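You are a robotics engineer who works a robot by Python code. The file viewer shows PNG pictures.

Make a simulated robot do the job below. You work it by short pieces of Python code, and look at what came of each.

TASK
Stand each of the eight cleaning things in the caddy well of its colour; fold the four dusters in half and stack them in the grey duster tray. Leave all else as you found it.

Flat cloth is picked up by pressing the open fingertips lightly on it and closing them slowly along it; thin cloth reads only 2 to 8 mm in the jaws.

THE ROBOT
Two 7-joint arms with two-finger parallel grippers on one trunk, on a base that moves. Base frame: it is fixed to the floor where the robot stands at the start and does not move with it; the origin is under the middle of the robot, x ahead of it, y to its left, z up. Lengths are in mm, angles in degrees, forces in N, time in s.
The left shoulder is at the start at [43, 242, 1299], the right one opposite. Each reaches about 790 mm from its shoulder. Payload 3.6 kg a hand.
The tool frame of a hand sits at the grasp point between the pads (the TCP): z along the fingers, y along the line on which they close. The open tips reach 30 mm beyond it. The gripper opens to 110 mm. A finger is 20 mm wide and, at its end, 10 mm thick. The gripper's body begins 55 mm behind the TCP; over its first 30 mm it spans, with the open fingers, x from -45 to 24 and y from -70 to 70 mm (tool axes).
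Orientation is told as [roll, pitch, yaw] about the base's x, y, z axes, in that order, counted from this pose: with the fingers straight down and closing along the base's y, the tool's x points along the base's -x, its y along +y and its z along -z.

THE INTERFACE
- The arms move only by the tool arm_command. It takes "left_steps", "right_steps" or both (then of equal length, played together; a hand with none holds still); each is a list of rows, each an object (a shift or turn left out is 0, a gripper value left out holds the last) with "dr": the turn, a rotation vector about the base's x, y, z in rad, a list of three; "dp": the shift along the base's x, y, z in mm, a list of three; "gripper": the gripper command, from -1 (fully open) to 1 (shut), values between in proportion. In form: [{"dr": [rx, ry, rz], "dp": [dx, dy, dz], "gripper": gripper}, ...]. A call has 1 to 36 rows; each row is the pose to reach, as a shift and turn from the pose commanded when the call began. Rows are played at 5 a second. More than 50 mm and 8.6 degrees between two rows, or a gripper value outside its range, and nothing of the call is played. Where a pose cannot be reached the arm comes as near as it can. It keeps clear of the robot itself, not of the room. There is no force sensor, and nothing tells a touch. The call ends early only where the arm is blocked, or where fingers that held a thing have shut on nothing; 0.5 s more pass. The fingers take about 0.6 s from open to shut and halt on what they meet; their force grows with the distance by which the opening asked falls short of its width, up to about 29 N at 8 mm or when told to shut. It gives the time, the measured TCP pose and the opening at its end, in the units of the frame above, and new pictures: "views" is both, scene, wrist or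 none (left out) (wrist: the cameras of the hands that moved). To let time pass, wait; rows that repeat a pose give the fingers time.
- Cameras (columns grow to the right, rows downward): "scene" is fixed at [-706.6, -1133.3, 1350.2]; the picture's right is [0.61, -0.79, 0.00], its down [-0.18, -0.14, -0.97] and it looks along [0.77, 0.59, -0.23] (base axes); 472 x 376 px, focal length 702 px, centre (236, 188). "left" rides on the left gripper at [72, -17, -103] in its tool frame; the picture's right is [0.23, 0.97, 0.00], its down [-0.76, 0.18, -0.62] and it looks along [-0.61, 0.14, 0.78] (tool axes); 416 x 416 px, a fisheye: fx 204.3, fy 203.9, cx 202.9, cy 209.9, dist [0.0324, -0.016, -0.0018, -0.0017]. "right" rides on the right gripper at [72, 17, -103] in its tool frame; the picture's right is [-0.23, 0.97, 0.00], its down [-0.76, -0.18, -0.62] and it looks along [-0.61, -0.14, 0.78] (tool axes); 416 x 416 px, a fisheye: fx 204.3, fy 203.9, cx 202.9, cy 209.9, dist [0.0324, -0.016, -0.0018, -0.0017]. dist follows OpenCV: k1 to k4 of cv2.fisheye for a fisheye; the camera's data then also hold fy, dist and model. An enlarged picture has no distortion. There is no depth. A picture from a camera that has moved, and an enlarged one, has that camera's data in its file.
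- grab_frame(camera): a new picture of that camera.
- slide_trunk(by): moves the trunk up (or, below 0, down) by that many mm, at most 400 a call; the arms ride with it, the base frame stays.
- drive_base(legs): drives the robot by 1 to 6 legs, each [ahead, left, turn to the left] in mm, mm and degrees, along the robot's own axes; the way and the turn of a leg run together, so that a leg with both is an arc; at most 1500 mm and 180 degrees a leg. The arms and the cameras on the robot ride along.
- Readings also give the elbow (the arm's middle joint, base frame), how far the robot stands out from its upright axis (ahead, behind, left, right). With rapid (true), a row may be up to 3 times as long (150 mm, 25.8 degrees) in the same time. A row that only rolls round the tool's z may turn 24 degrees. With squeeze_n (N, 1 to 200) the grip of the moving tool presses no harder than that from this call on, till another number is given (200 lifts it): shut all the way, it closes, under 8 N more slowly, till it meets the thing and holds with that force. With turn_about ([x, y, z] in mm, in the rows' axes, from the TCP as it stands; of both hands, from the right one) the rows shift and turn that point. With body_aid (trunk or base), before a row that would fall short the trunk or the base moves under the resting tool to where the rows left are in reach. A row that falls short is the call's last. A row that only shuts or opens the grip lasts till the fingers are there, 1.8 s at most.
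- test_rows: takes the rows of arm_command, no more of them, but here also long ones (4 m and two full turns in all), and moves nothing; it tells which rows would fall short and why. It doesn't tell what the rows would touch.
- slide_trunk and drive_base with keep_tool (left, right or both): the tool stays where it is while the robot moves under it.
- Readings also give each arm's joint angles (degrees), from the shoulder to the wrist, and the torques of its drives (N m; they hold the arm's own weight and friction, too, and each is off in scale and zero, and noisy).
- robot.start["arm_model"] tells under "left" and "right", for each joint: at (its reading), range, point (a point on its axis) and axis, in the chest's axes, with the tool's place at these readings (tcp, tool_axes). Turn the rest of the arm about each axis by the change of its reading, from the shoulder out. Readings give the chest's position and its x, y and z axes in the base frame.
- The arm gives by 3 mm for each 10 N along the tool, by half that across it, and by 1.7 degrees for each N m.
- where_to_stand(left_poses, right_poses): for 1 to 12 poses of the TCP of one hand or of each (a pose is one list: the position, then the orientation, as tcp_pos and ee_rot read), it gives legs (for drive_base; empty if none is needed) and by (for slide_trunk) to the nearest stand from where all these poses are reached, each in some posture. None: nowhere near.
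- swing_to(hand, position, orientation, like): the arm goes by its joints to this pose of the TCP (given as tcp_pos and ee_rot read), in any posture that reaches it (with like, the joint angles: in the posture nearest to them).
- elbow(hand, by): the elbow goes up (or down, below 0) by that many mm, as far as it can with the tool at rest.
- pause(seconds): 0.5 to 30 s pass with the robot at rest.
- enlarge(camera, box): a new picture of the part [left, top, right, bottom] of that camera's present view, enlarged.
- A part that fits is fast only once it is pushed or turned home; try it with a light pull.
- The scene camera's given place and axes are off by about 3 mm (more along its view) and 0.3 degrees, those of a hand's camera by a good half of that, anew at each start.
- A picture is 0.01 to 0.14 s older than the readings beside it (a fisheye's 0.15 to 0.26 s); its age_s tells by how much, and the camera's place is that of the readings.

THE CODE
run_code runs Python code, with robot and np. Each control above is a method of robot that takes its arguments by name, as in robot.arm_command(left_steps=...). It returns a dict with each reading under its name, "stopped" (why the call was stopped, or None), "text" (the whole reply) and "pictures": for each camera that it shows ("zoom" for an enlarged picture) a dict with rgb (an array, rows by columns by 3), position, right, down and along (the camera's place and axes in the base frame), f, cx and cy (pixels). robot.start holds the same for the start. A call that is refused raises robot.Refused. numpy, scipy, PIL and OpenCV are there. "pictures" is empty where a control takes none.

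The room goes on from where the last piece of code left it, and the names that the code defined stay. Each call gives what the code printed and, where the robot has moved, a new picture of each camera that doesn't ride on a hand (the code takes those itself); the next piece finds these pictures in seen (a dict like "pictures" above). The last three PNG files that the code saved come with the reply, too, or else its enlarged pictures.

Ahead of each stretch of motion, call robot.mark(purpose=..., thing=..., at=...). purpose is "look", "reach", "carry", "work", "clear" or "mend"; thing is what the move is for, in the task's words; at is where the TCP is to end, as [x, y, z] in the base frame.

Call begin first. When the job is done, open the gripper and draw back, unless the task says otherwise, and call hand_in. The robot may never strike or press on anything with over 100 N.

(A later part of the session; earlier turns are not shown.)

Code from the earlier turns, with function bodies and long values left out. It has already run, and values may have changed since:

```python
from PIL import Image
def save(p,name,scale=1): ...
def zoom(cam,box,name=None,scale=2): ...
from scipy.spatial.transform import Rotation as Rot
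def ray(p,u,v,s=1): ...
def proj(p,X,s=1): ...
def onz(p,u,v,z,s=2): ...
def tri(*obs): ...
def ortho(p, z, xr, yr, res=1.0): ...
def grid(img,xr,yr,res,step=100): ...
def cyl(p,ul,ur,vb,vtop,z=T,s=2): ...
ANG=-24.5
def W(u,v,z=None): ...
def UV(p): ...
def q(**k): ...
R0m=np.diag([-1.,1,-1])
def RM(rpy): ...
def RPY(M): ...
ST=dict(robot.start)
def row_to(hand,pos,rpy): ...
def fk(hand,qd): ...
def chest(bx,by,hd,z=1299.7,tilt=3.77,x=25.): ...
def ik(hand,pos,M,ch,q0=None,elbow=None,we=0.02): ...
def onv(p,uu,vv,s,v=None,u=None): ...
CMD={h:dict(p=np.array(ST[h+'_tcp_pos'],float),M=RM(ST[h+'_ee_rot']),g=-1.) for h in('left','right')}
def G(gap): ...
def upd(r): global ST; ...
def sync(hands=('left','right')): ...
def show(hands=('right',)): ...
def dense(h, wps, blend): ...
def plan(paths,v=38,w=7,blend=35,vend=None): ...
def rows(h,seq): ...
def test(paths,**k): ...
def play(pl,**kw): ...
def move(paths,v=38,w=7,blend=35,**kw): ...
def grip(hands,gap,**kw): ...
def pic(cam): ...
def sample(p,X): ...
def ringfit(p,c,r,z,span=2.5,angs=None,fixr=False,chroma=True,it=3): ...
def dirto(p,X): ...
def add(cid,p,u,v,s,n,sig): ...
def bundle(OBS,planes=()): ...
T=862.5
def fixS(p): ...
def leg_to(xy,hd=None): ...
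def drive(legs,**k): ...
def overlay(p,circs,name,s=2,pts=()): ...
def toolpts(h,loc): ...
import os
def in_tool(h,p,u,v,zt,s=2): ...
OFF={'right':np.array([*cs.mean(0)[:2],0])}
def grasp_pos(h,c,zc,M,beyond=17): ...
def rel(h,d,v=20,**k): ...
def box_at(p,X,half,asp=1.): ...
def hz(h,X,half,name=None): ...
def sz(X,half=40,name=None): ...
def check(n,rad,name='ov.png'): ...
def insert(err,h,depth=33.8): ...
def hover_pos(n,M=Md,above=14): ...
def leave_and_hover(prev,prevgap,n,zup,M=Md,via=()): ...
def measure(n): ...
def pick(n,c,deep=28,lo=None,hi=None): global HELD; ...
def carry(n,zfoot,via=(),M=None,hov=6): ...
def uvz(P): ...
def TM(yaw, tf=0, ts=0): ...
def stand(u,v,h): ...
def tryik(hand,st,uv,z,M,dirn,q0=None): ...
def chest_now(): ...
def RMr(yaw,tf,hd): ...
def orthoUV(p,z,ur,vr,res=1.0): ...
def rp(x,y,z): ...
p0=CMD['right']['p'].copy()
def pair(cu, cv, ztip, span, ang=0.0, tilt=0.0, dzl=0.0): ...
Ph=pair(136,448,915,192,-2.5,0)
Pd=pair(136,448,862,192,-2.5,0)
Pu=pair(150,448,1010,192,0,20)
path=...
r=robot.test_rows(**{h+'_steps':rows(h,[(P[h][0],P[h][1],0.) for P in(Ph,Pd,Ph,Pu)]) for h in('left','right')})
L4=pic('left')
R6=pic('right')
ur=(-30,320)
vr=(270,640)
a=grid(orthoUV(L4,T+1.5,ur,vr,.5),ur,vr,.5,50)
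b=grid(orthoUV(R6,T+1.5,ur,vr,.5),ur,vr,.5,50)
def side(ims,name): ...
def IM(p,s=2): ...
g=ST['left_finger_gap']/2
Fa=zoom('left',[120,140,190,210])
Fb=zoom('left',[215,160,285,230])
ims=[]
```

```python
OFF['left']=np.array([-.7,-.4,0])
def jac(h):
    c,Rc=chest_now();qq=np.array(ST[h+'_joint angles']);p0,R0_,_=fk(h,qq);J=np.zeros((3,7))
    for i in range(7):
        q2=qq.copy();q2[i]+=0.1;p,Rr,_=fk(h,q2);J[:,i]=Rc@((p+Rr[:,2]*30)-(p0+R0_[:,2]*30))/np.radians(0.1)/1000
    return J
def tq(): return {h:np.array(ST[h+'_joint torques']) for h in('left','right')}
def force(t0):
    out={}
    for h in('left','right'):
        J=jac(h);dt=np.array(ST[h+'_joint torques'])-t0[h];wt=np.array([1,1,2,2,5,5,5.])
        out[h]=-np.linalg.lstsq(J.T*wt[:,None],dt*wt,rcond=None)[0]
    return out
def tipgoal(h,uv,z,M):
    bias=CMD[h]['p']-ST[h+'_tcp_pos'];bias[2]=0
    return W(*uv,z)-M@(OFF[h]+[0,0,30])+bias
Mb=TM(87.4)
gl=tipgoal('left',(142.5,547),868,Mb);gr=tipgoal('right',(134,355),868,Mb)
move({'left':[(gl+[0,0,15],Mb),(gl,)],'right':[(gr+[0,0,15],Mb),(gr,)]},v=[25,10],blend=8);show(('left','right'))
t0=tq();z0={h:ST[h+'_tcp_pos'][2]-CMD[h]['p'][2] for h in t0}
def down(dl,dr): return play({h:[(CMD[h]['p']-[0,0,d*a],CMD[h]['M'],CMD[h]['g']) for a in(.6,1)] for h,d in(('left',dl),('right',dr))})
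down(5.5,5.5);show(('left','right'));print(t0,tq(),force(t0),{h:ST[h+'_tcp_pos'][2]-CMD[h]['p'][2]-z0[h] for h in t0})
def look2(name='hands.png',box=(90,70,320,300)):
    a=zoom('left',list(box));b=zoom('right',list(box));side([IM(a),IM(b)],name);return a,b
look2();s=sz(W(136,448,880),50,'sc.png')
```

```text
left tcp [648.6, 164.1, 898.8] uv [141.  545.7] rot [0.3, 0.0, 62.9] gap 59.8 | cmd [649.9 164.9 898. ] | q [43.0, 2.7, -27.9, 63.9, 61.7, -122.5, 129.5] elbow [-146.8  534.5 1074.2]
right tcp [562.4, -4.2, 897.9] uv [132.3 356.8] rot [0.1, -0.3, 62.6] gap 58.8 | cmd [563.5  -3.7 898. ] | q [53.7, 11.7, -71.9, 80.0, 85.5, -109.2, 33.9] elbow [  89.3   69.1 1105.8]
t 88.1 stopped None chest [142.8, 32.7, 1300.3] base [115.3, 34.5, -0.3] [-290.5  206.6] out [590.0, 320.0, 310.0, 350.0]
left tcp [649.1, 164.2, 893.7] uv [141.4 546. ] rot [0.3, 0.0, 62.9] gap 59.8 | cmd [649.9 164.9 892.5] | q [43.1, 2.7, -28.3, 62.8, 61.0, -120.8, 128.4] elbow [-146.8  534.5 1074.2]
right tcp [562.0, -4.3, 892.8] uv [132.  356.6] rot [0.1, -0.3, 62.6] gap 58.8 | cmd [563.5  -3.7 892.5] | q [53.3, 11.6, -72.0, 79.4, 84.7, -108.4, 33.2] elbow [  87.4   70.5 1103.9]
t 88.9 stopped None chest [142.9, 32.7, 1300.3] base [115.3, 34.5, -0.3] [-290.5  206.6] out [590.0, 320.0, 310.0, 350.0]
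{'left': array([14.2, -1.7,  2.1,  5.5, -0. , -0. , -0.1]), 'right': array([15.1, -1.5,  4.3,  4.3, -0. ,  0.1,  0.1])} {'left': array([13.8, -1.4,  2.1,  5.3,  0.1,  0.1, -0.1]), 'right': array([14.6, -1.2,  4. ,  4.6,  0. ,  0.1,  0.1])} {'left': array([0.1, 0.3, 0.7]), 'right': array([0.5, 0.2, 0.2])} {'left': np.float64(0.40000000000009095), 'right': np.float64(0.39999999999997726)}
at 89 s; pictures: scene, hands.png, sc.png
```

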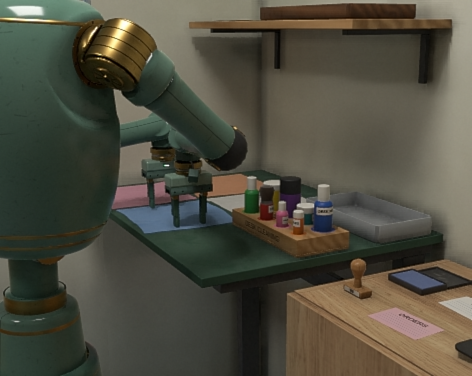

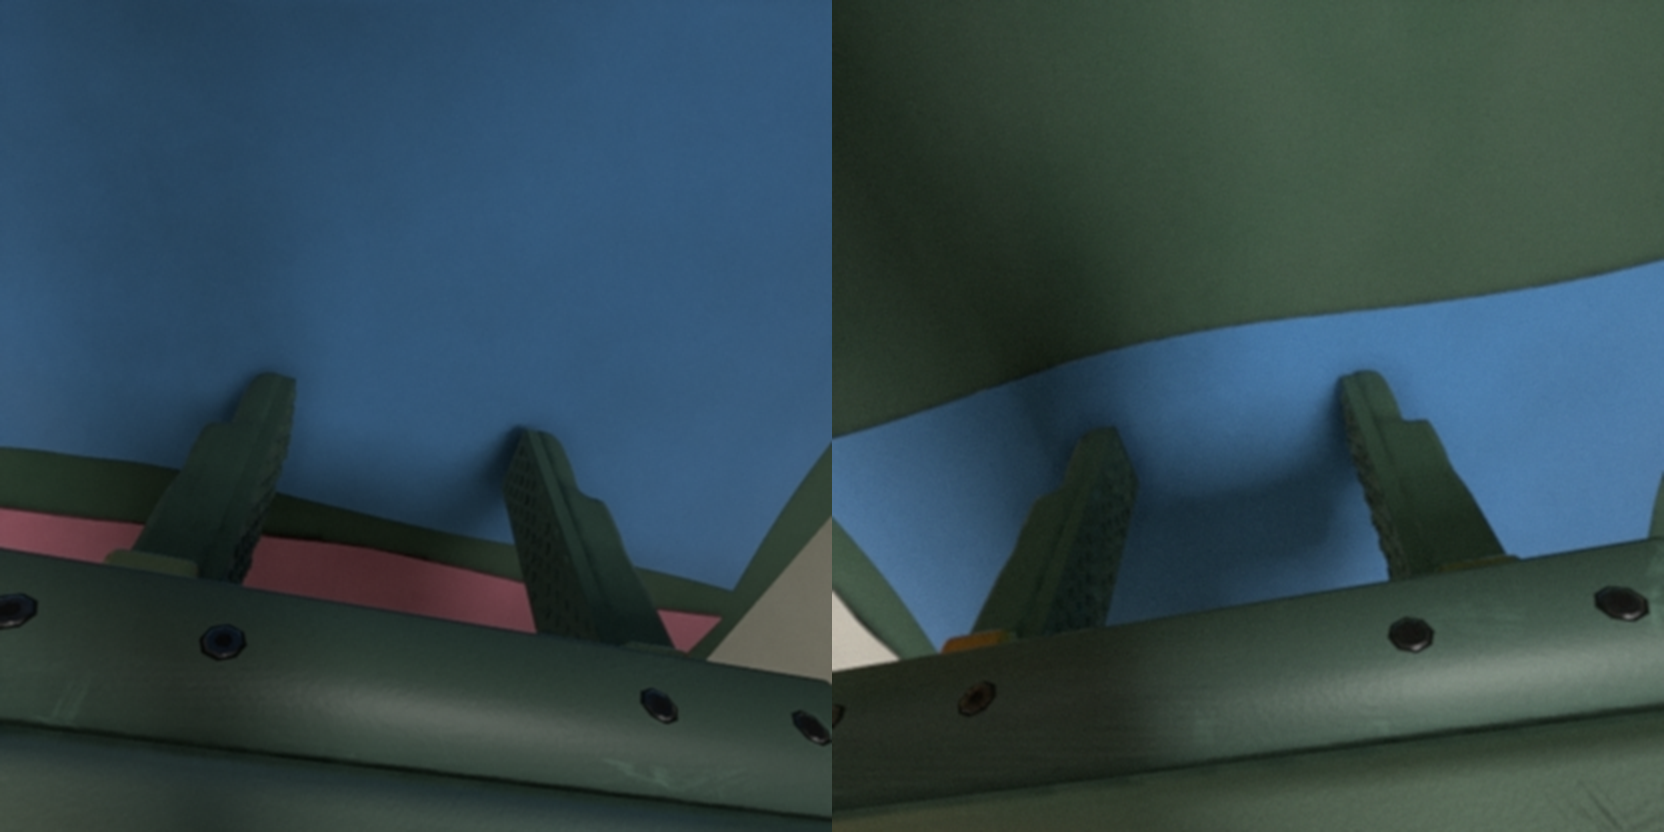

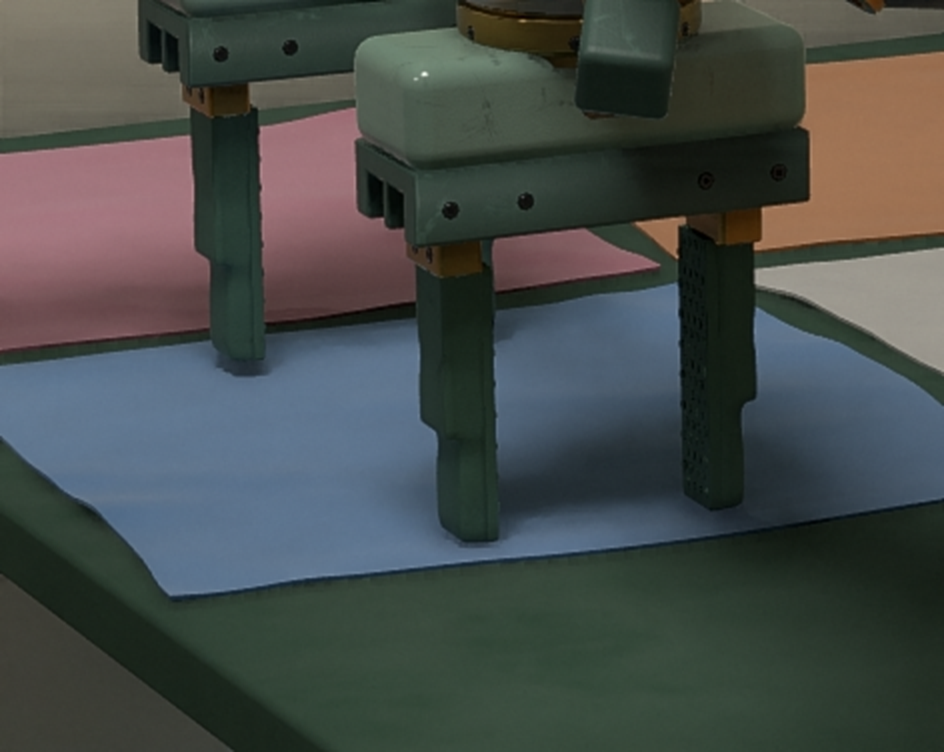

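```python
down(5.3,3.0);show(('left','right'));print(tq(),force(t0),{h:round(ST[h+'_tcp_pos'][2]-CMD[h]['p'][2]-z0[h],1) for h in t0})
s=sz(W(125,448,872),40,'sc.png')
```

```text
left tcp [649.0, 163.7, 890.5] uv [141.5 545.5] rot [0.2, 0.0, 62.9] gap 59.6 | cmd [649.9 164.9 887.2] | q [43.0, 2.7, -28.6, 62.3, 60.4, -119.6, 127.8] elbow [-146.8  534.5 1074.2]
right tcp [562.1, -4.3, 892.4] uv [132.1 356.6] rot [0.2, -0.4, 62.6] gap 58.8 | cmd [563.5  -3.7 889.5] | q [53.2, 11.5, -72.0, 79.1, 84.6, -108.2, 32.9] elbow [  87.4   70.5 1103.9]
t 89.5 stopped None chest [142.3, 32.5, 1300.5] base [115.3, 34.5, -0.3] [-290.5  206.6] out [590.0, 320.0, 310.0, 350.0]
{'left': array([12.7, -1.3,  1.9,  4.8,  0. ,  0.1, -0.1]), 'right': array([11.7, -1. ,  3.1,  3.1, -0.1, -0. ,  0. ])} {'left': array([-0.7,  0.5,  3.3]), 'right': array([0.1, 0.3, 6.2])} {'left': np.float64(2.5), 'right': np.float64(3.0)}
at 90 s; pictures: scene, sc.png
```

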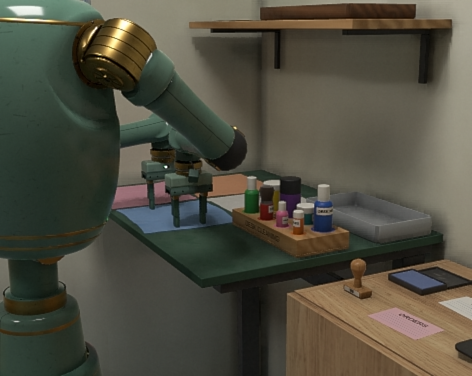

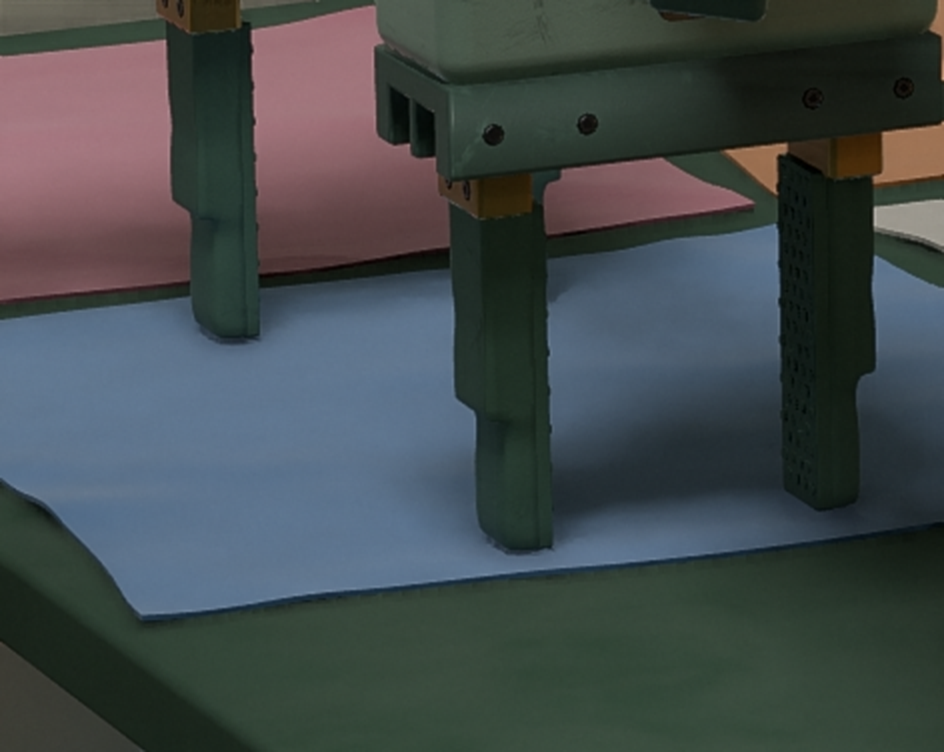

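```python
def close(gaps,dz={'left':0,'right':0}):
    return play({h:[(CMD[h]['p']-[0,0,dz[h]],CMD[h]['M'],G(g)) for g in gaps] for h in('left','right')})
robot.mark(purpose='work',thing='pinch the blue duster on its middle line',at=CMD['right']['p'].tolist())
close([56,51,46,41,36,31],{'left':1.0,'right':0});show(('left','right'));print(force(t0))
look2();s=sz(W(136,448,880),50,'sc.png')
```

```text
left tcp [648.9, 163.6, 890.4] uv [141.5 545.4] rot [-0.1, -0.1, 62.8] gap 30.7 | cmd [649.9 164.9 886.2] | q [43.0, 2.8, -28.7, 62.4, 60.2, -119.3, 127.6] elbow [-148.3  534.9 1074. ]
right tcp [561.1, -3.0, 892.2] uv [130.7 357.4] rot [0.2, -0.1, 62.9] gap 30.2 | cmd [563.5  -3.7 889.5] | q [53.4, 11.2, -72.2, 78.8, 84.8, -108.5, 32.9] elbow [  86.7   72.4 1104.1]
t 91.2 stopped None chest [141.7, 32.6, 1300.4] base [115.3, 34.5, -0.3] [-290.5  206.6] out [590.0, 320.0, 310.0, 350.0]
{'left': array([-1.1,  0.8,  5.8]), 'right': array([-2.5,  1.1,  6.3])}
at 91 s; pictures: scene, hands.png, sc.png
```

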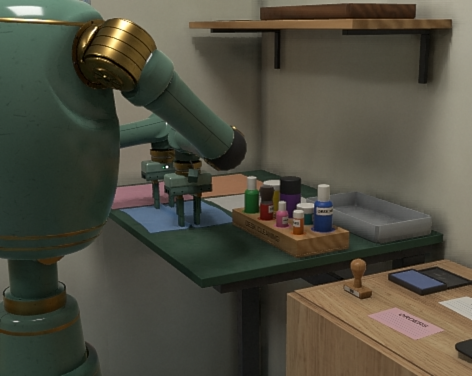

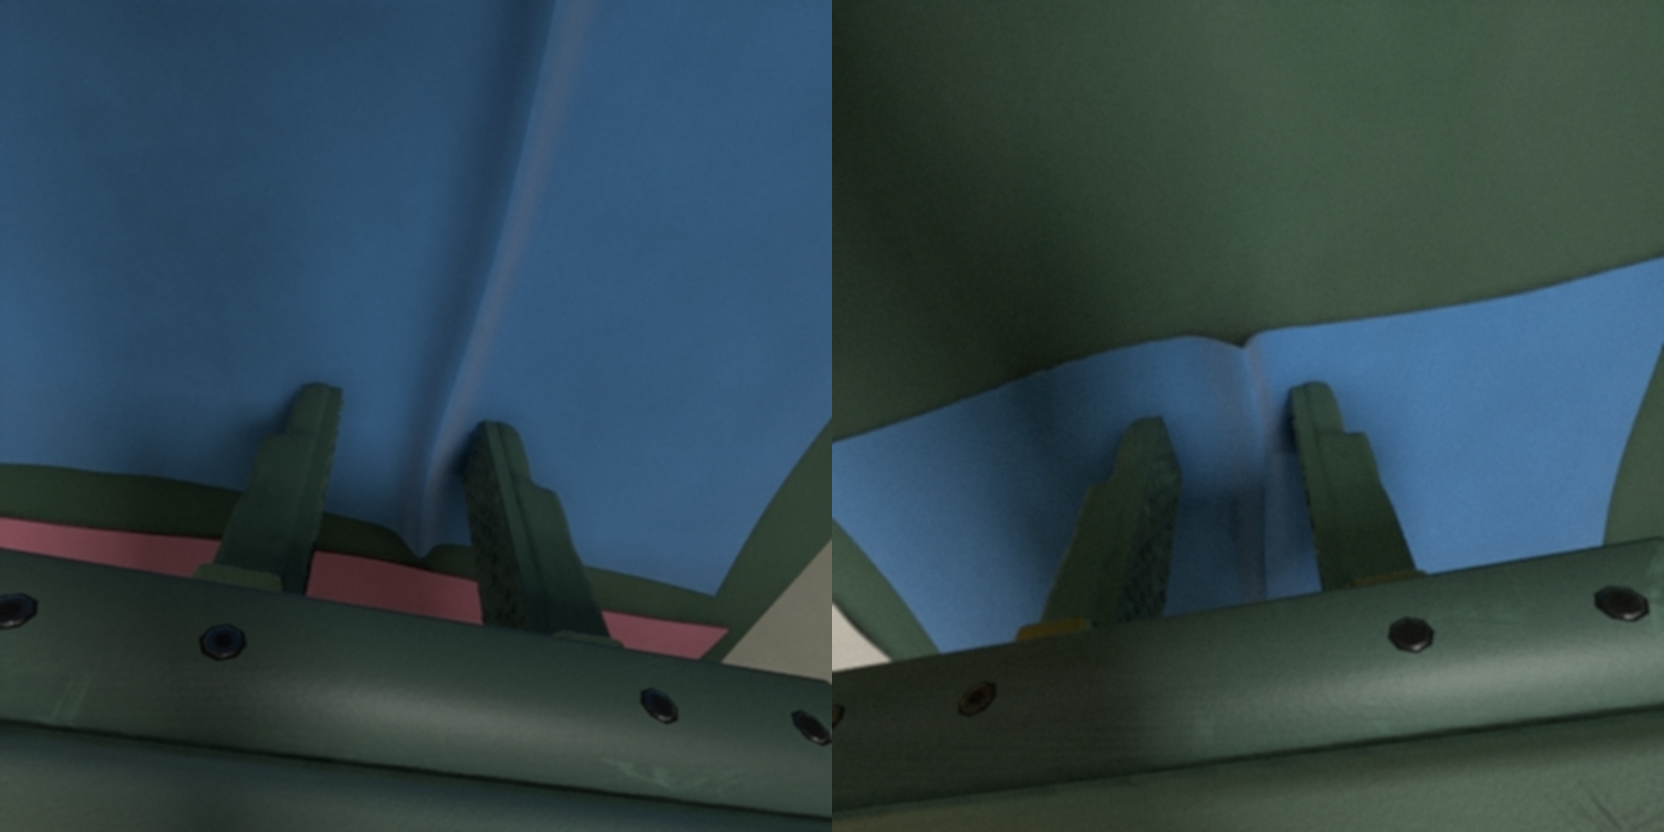

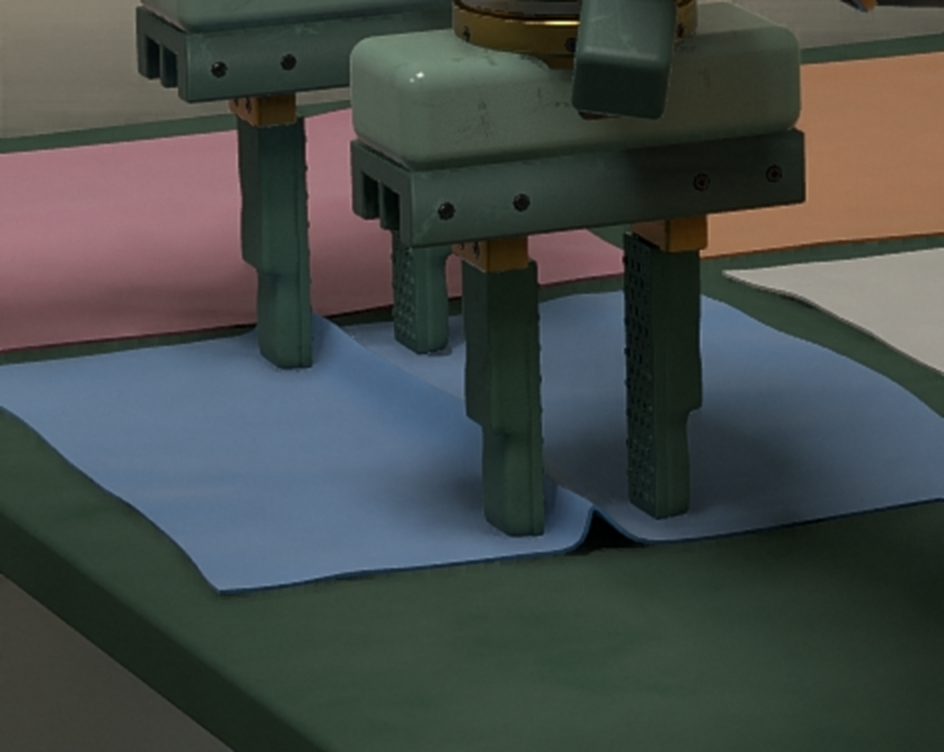

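```python
def orth2(ur,vr,z=None,res=.5,name='o.png'):
    z=T if z is None else z
    a=pic('left');b=pic('right')
    side([grid(orthoUV(p,z,ur,vr,res),ur,vr,res,50) for p in(a,b)],name);return a,b
a,b=orth2((-30,320),(270,640),z=T)
```

```text
at 91 s; pictures: o.png
```

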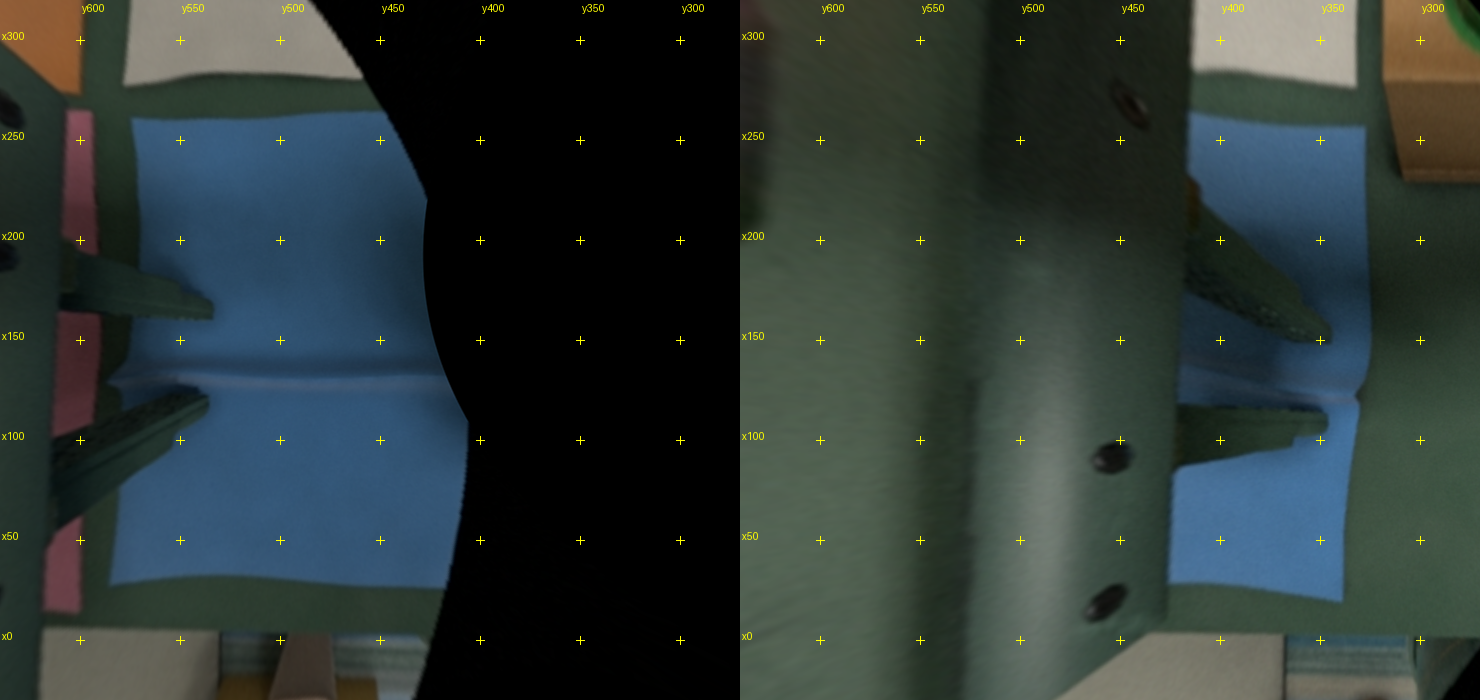

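```python
s=sz(W(125,328,868),14,'sc.png')
a=hz('left',W(135,565,870),45);b=hz('right',W(128,335,868),45);side([IM(a),IM(b)],'hands.png')
s2=sz(W(135,572,868),16,'sc2.png')
```

```text
at 91 s; pictures: sc.png, hands.png, sc2.png
```

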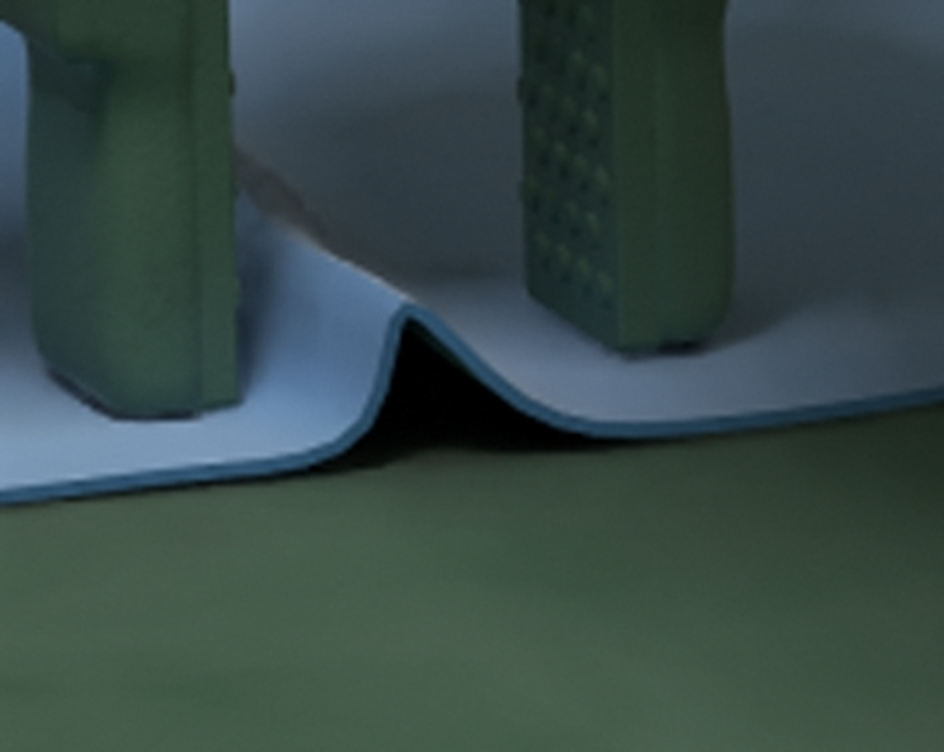

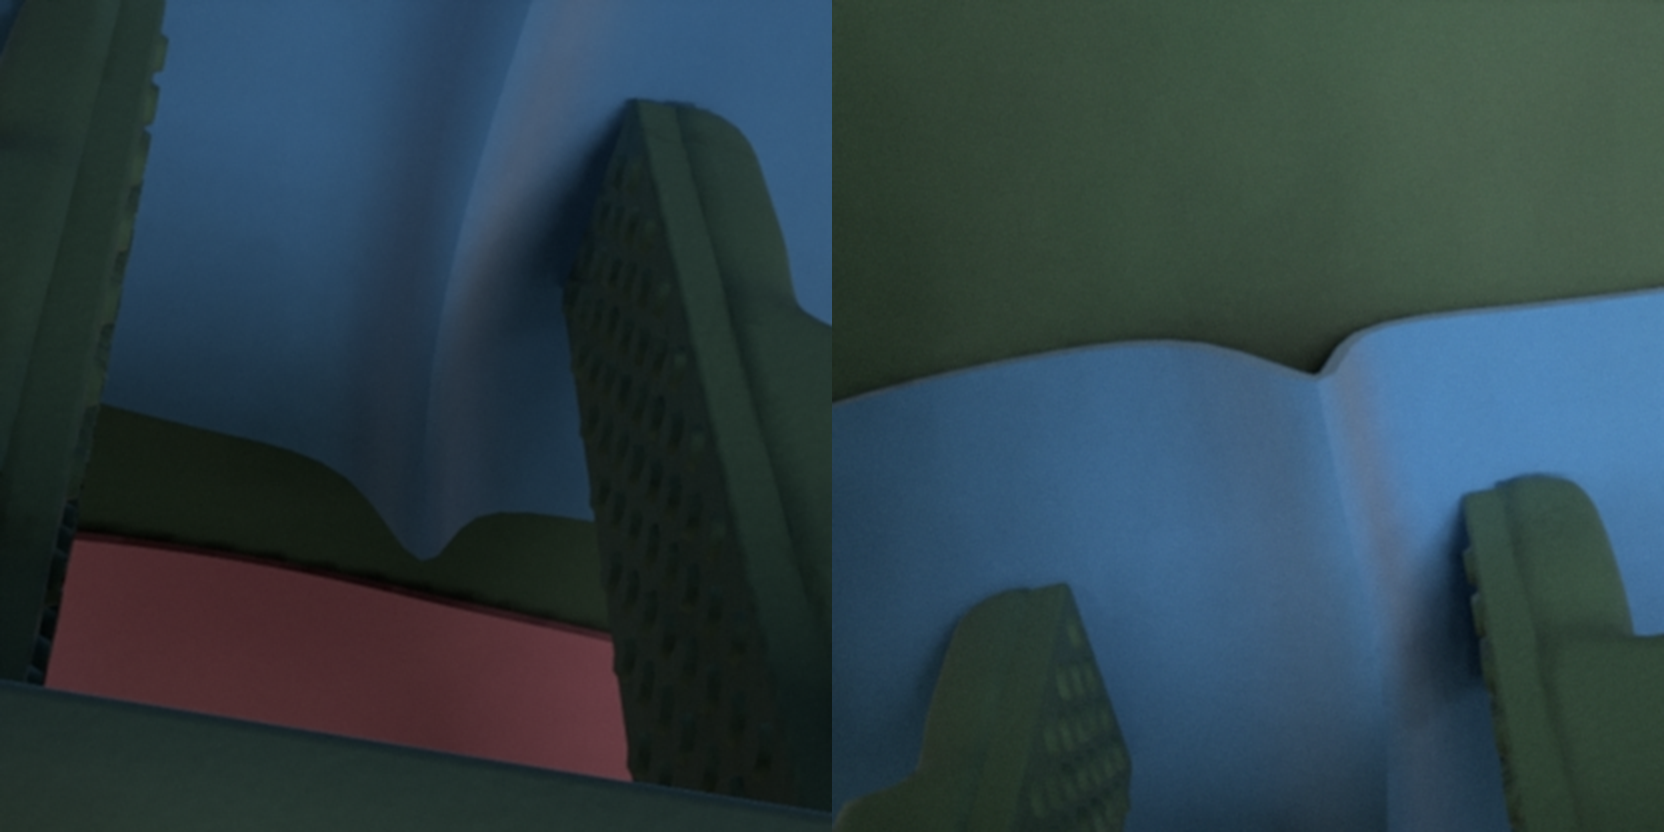

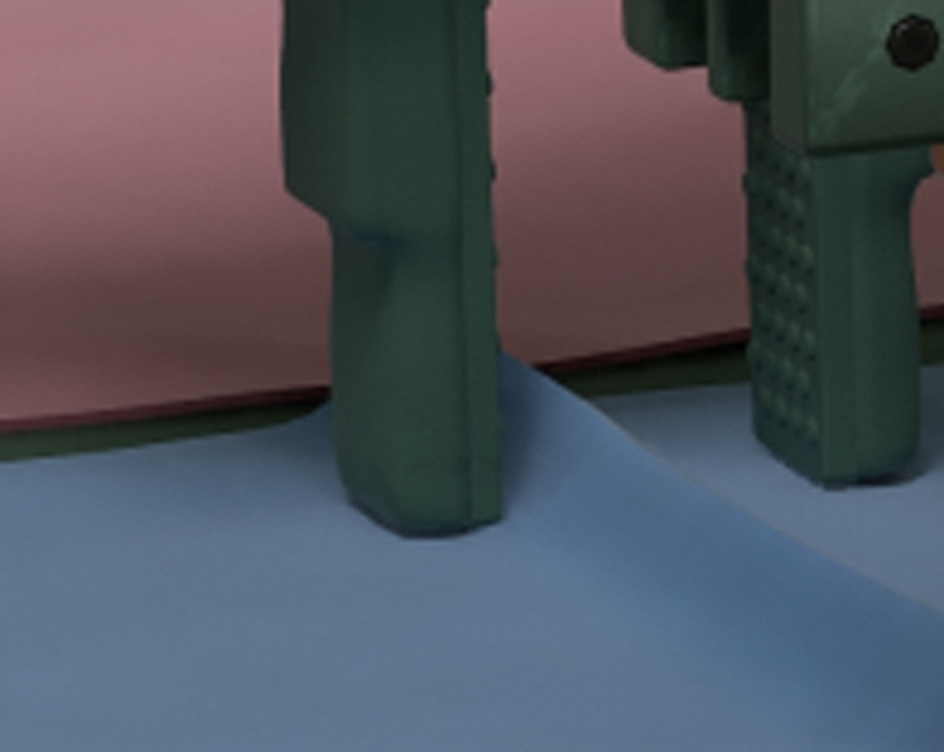

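```python
close([26,21,16,12,0,0],{'left':0,'right':0.6});show(('left','right'));print(force(t0))
a,b=orth2((-30,320),(270,640),z=T)
s=sz(W(130,345,872),24,'sc.png')
a=hz('left',W(135,555,875),55);b=hz('right',W(128,345,875),55);side([IM(a),IM(b)],'hands.png')
```

```text
left tcp [647.6, 164.0, 890.3] uv [140.1 545.2] rot [-0.2, -0.2, 62.6] gap 3.4 | cmd [649.9 164.9 886.2] | q [42.7, 2.9, -28.7, 63.0, 60.2, -119.5, 127.7] elbow [-148.9  534.5 1071.9]
right tcp [560.8, -3.0, 892.2] uv [130.4 357.2] rot [0.1, -0.5, 62.8] gap 5.2 | cmd [563.5  -3.7 888.9] | q [53.2, 11.5, -72.0, 79.3, 84.4, -108.0, 32.8] elbow [  86.7   70.2 1104. ]
t 97.8 stopped None chest [141.5, 32.9, 1300.4] base [115.3, 34.5, -0.3] [-290.5  206.6] out [590.0, 320.0, 310.0, 350.0]
{'left': array([-2.3,  1.3,  5.2]), 'right': array([-1.2,  2.4,  7.3])}
at 98 s; pictures: scene, o.png, sc.png, hands.png
```

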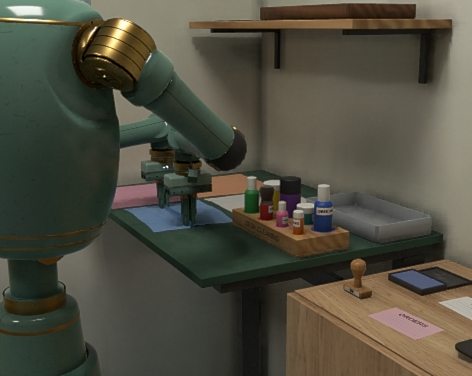

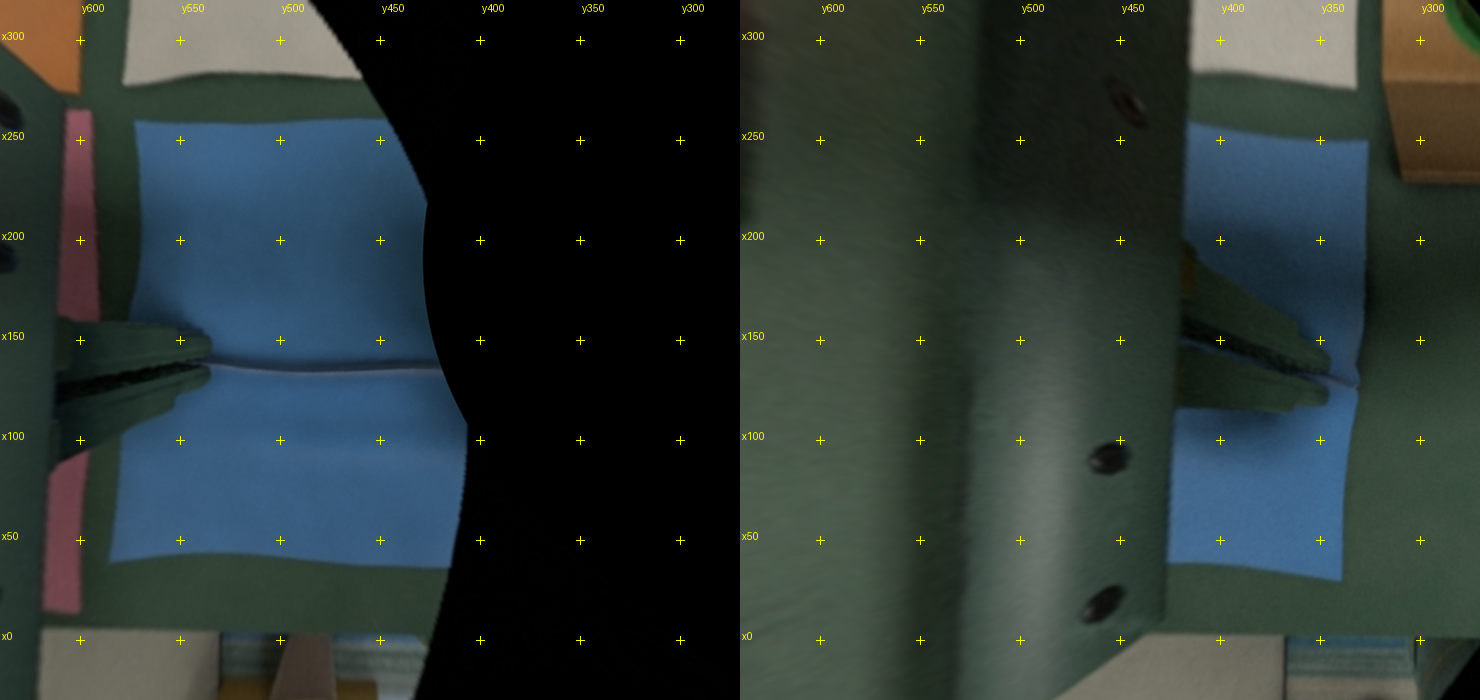

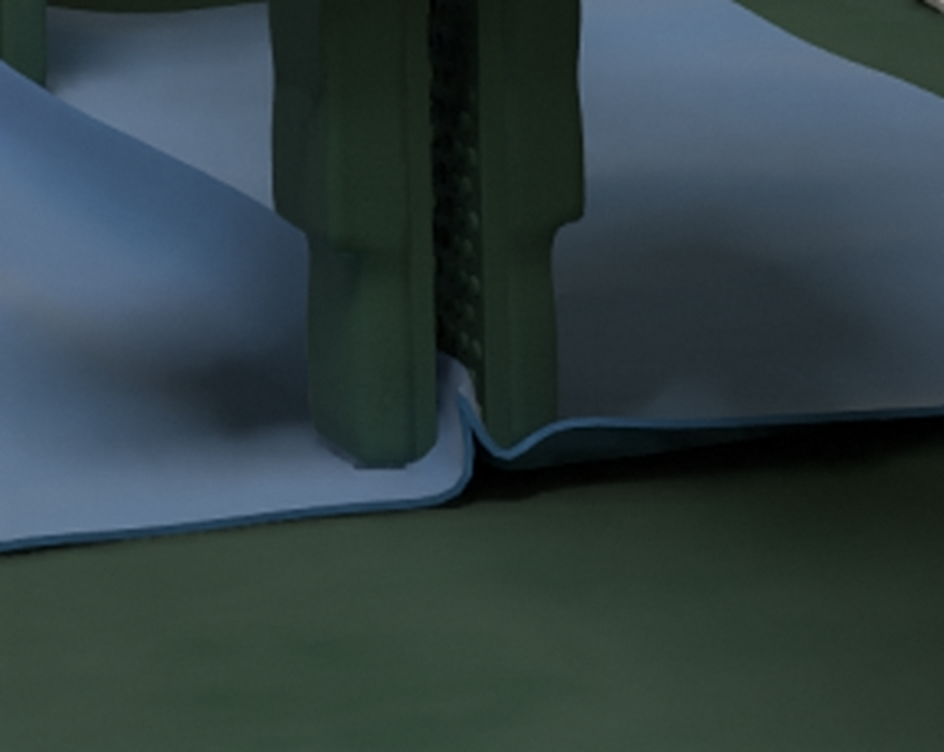

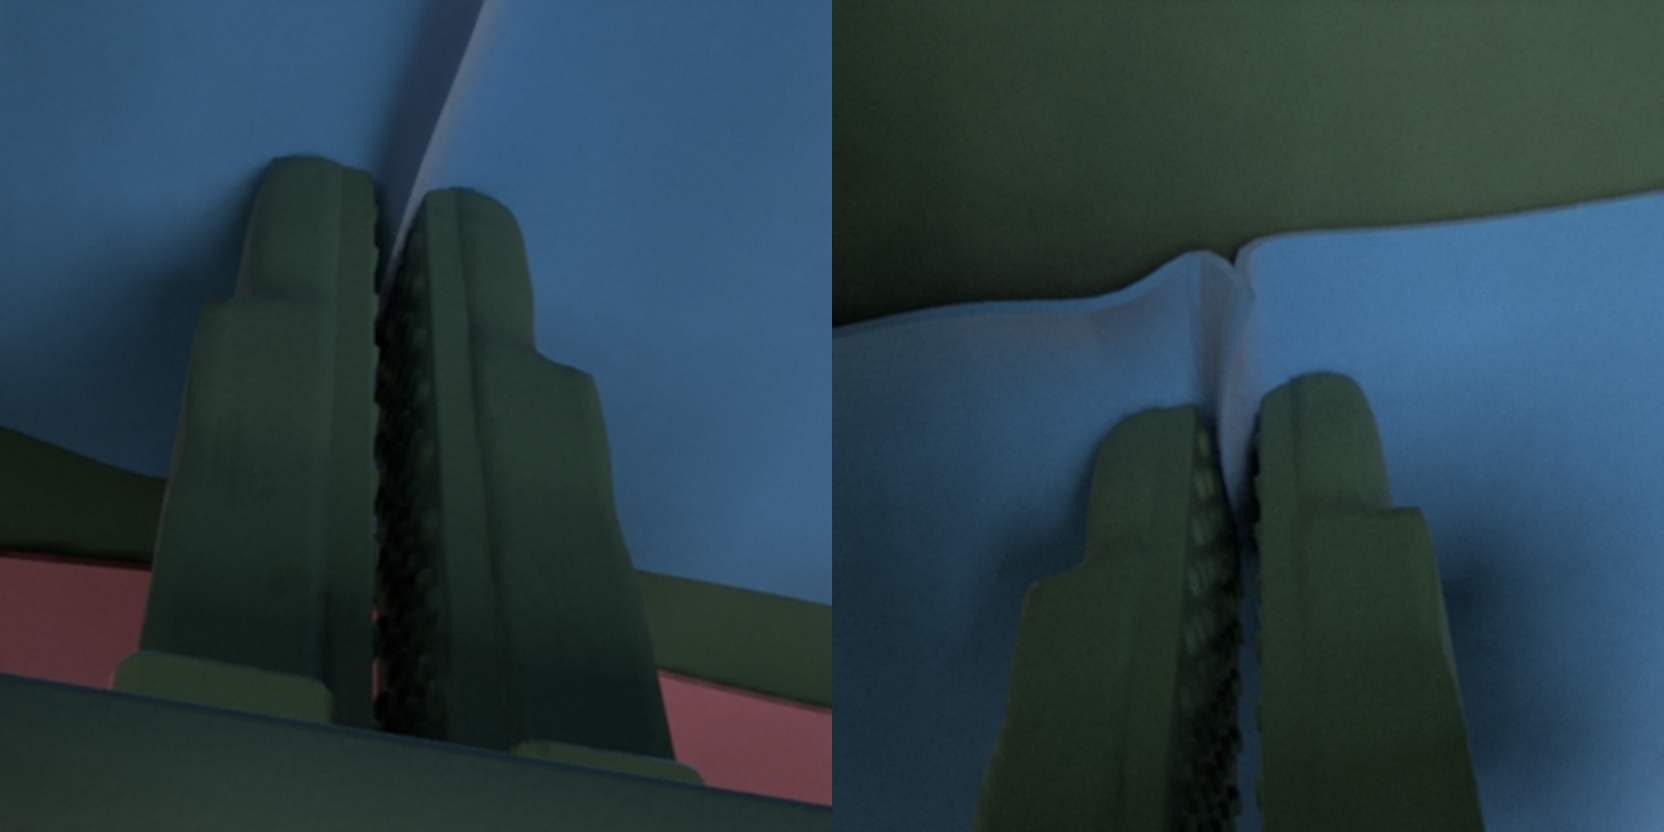

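```python
def tips(h): return CMD[h]['p']+CMD[h]['M'][:,2]*30
def pair_now():
    a=uvz(tips('left'));b=uvz(tips('right'));d=a-b
    ang=np.degrees(np.arctan2(-d[0],d[1]));zt=CMD['right']['M'][:,2]
    f=np.array([np.cos(np.radians(ANG+ang)),np.sin(np.radians(ANG+ang))])
    return np.array([*(a+b)/2,np.hypot(d[0],d[1]),ang,np.degrees(np.arctan2(zt[:2]@f,-zt[2]))])
def pair_plan(wps,v=30,w=6,blend=0.35,gap=None):
    # wps: (cu,cv,ztip,span,ang,tilt[,gap]); residuals of the present pose fade out over the first leg
    s0=pair_now();A=np.array([list(s0)+[CMD['right']['g']]]+[list(x[:6])+[np.nan if len(x)<7 else G(x[6])] for x in wps],float)
    for i in range(1,len(A)):
        for k in range(7):
            if np.isnan(A[i,k]): A[i,k]=A[i-1,k]
    n=len(A)-1;ts=np.linspace(0,n,n*150+1);X=np.stack([np.interp(ts,range(n+1),A[:,k]) for k in range(7)],1)
    bl=[blend]*(n-1) if np.isscalar(blend) else blend
    for i in range(1,n):
        a=bl[i-1]
        if a<=0: continue
        m=np.abs(ts-i)<=a;s=((ts[m]-(i-a))/(2*a))[:,None]
        X[m]=(1-s)**2*(A[i]+(A[i-1]-A[i])*a)+2*s*(1-s)*A[i]+s**2*(A[i]+(A[i+1]-A[i])*a)
    P0=pair(*s0);res={h:(CMD[h]['p']-P0[h][0],Rot.from_matrix(CMD[h]['M']@P0[h][1].T).as_rotvec()) for h in P0}
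    PP=[pair(*x[:6]) for x in X];cost=0;vv=np.array([v]*n if np.isscalar(v) else v,float)[np.minimum(ts[:-1].astype(int),n-1)]
    for h in P0:
        cost=np.maximum(cost,np.linalg.norm(np.diff([p[h][0] for p in PP],axis=0),axis=1)/vv)
    cost=np.maximum(cost,np.hypot(np.diff(X[:,4]),np.diff(X[:,5]))/w);cost=np.maximum(cost,np.abs(np.diff(X[:,6]))/0.5)
    S=np.concatenate([[0],np.cumsum(cost+1e-9)]);N=int(np.ceil(S[-1]+1.4)) if S[-1]>1 else 2;wts=np.ones(N)
    if N>=5: wts[0]=wts[-1]=0.45;wts[1]=wts[-2]=0.85
    idx=np.clip(np.searchsorted(S,np.cumsum(wts)/wts.sum()*S[-1]-1e-9),0,len(S)-1);idx[-1]=len(S)-1
    out={h:[] for h in P0}
    for i in idx:
        k=max(0,1-ts[i])
        for h in P0: out[h].append((PP[i][h][0]+res[h][0]*k,Rot.from_rotvec(res[h][1]*k).as_matrix()@PP[i][h][1],float(X[i,6])))
    return out
def ptest(pl):
    r=robot.test_rows(**{h+'_steps':rows(h,s[:36]) for h,s in pl.items()});print('test',len(pl['left']),r['text']);return r['text'].startswith('every')
def stand_now(): return np.array([*UV(ST['robot x, y, heading']),ST['robot x, y, heading'][2]-ANG])
def ahead(x,y=0.):
    u,v,h=stand_now();a=np.radians(h);return u+x*np.cos(a)-y*np.sin(a),v+x*np.sin(a)+y*np.cos(a),h
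def arc_to(u,v,h):
    a,l,t=leg_to(W(u,v),ANG+h);th=np.radians(t)
    if abs(th)>1e-4:
        Vm=np.array([[np.sin(th),-(1-np.cos(th))],[1-np.cos(th),np.sin(th)]])/th;a,l=np.linalg.solve(Vm,[a,l])
    return [float(a),float(l),float(t)]
s0=pair_now();print(s0);nan=np.nan
cu,cv,h_=ahead(680)
pl=pair_plan([(s0[0],s0[1],985,nan,nan,8),(cu,cv,1045,nan,h_,42)],v=[24,32])
if ptest(pl):
    robot.mark(purpose='work',thing='fold the blue duster in half by lifting its middle line',at=pl['right'][-1][0].tolist())
    play(pl);show(('left','right'))
    s=sz(W(cu,cv,990),75,'sc.png');side([IM(pic('left')),IM(pic('right'))],'hands.png')
```

```text
[137.5 452.3 857.5 189.5  -2.6   0. ]
test 14 every row is in reach
left tcp [774.9, 124.9, 1068.8] uv [272.2 562.4] rot [-41.8, 0.0, 89.5] gap 2.1 | cmd [ 775.7  125.8 1067.3] | q [52.2, 1.5, -31.3, 74.4, 33.4, -95.0, 148.7] elbow [-114.4  540.3 1110.9]
right tcp [773.7, -64.3, 1067.7] uv [349.5 389.7] rot [-41.8, 0.0, 89.8] gap 2.1 | cmd [ 774.7  -63.7 1067.3] | q [71.3, 16.4, -69.9, 73.7, 55.9, -83.9, -9.7] elbow [ 139.8   64.7 1191.1]
t 101.2 stopped None chest [142.9, 32.9, 1300.4] base [115.3, 34.5, -0.3] [-290.5  206.6] out [680.0, 320.0, 310.0, 380.0]
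at 102 s; pictures: scene, sc.png, hands.png
```

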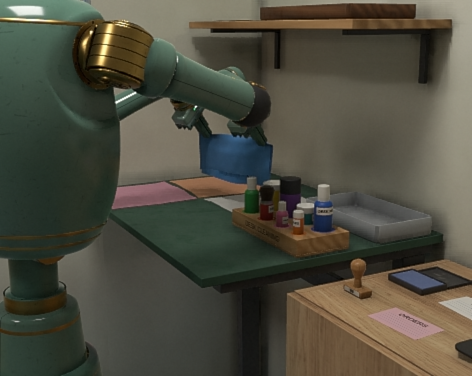

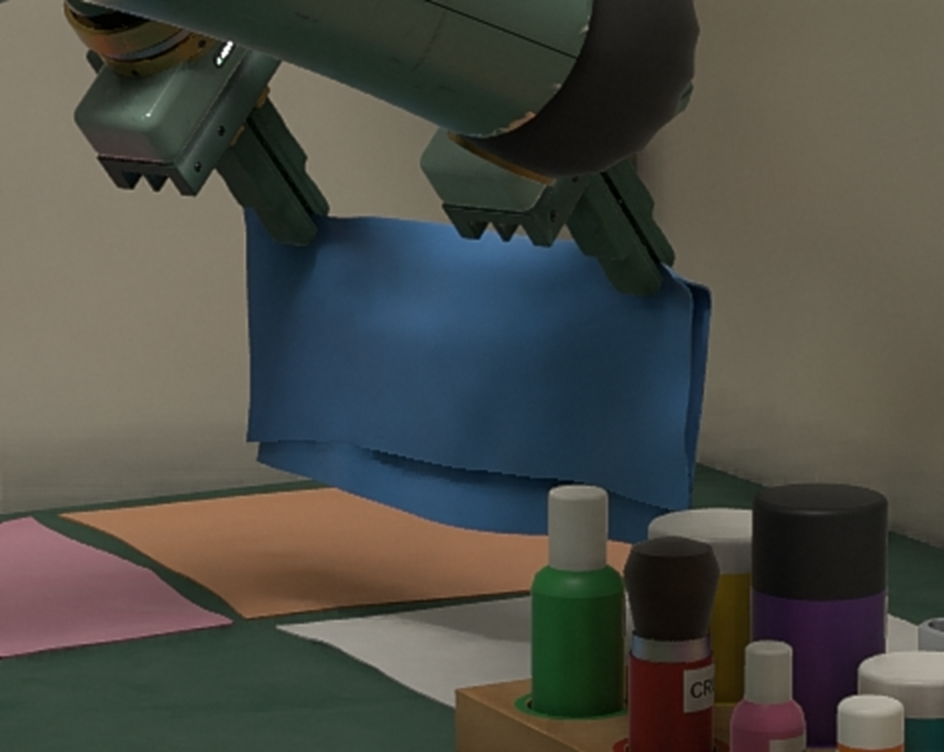

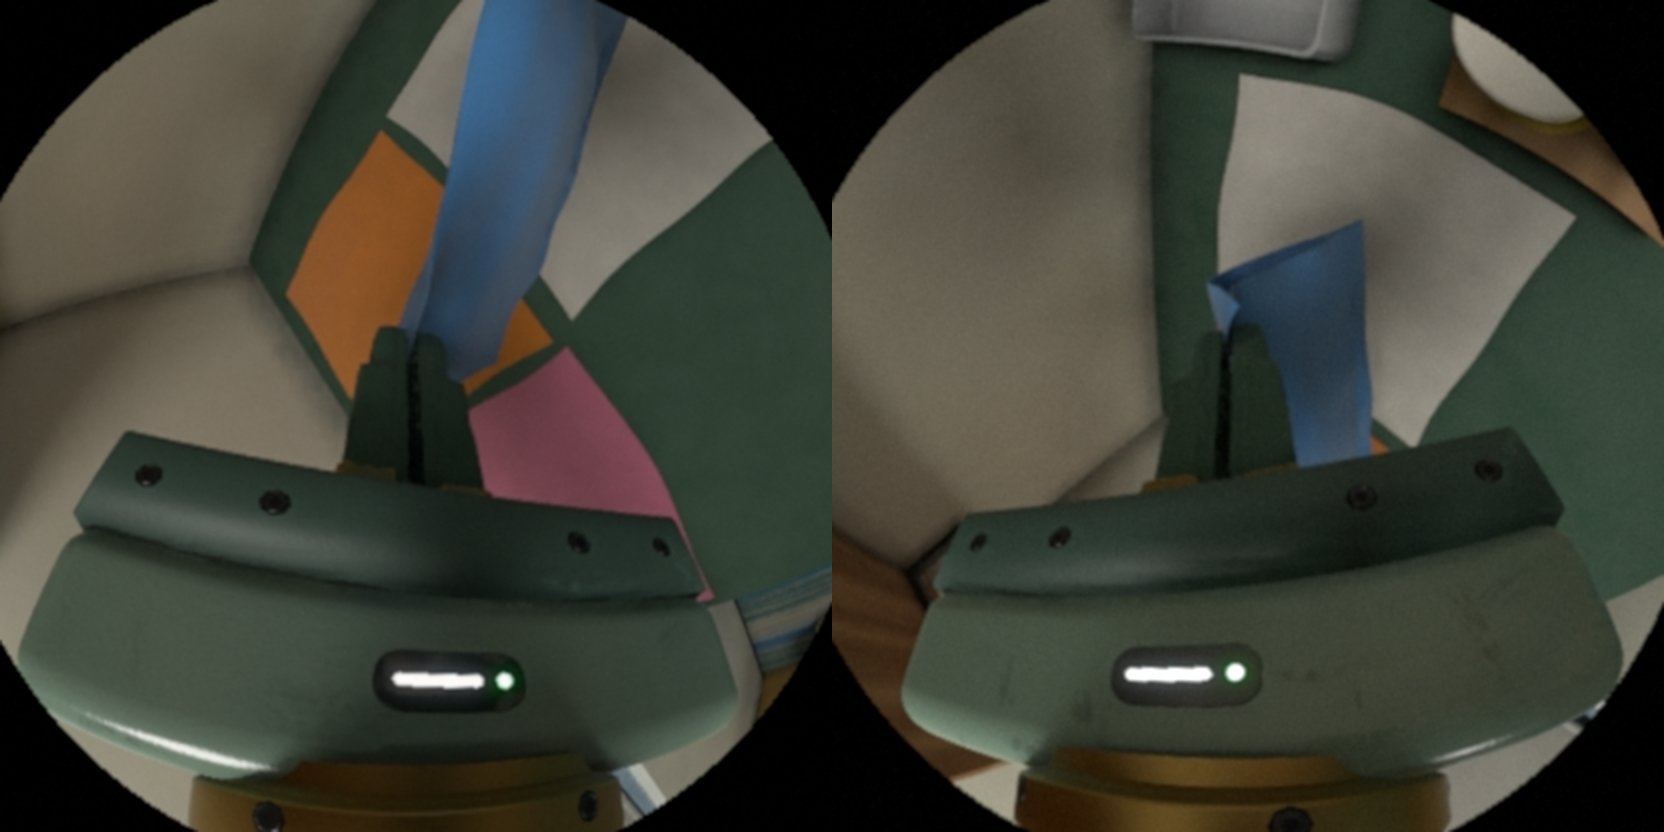

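```python
TS=(-122,154,0)
lg=arc_to(*TS);print(lg)
robot.mark(purpose='carry',thing='blue duster to the grey tray',at=pair(558,154,1045,190,0,42)['right'][0].tolist())
drive([lg]);show(('left','right'));print(pair_now(),stand_now())
s=sz(W(520,154,950),85,'sc.png');L5=pic('left');R7=pic('right');side([IM(L5),IM(R7)],'hands.png')
```

```text
[154.9178544101407, -87.42652058502223, -24.2]
left tcp [892.3, -275.6, 1067.9] uv [545.1 246.7] rot [-42.0, -0.4, 65.0] gap 2.1 | cmd [ 892.3 -275.6 1067.9] | q [52.2, 1.5, -31.6, 74.3, 33.0, -94.8, 148.8] elbow [ 183.6  388.2 1111. ]
right tcp [812.7, -447.0, 1066.8] uv [543.7  57.7] rot [-41.7, 0.0, 65.3] gap 2.1 | cmd [ 812.7 -447.  1066.8] | q [71.3, 16.4, -69.9, 73.7, 55.9, -83.9, -9.8] elbow [ 216.7 -149.6 1191. ]
t 104.6 stopped None chest [279.1, -96.9, 1300.5] base [259.6, -82.7, -25.1] [-110.6  159.8] out [690.0, 310.0, 300.0, 380.0]
[ 564.4  152.1 1045.   189.    -0.4   41.7] [-110.6  159.8   -0.6]
at 105 s; pictures: scene, sc.png, hands.png
```

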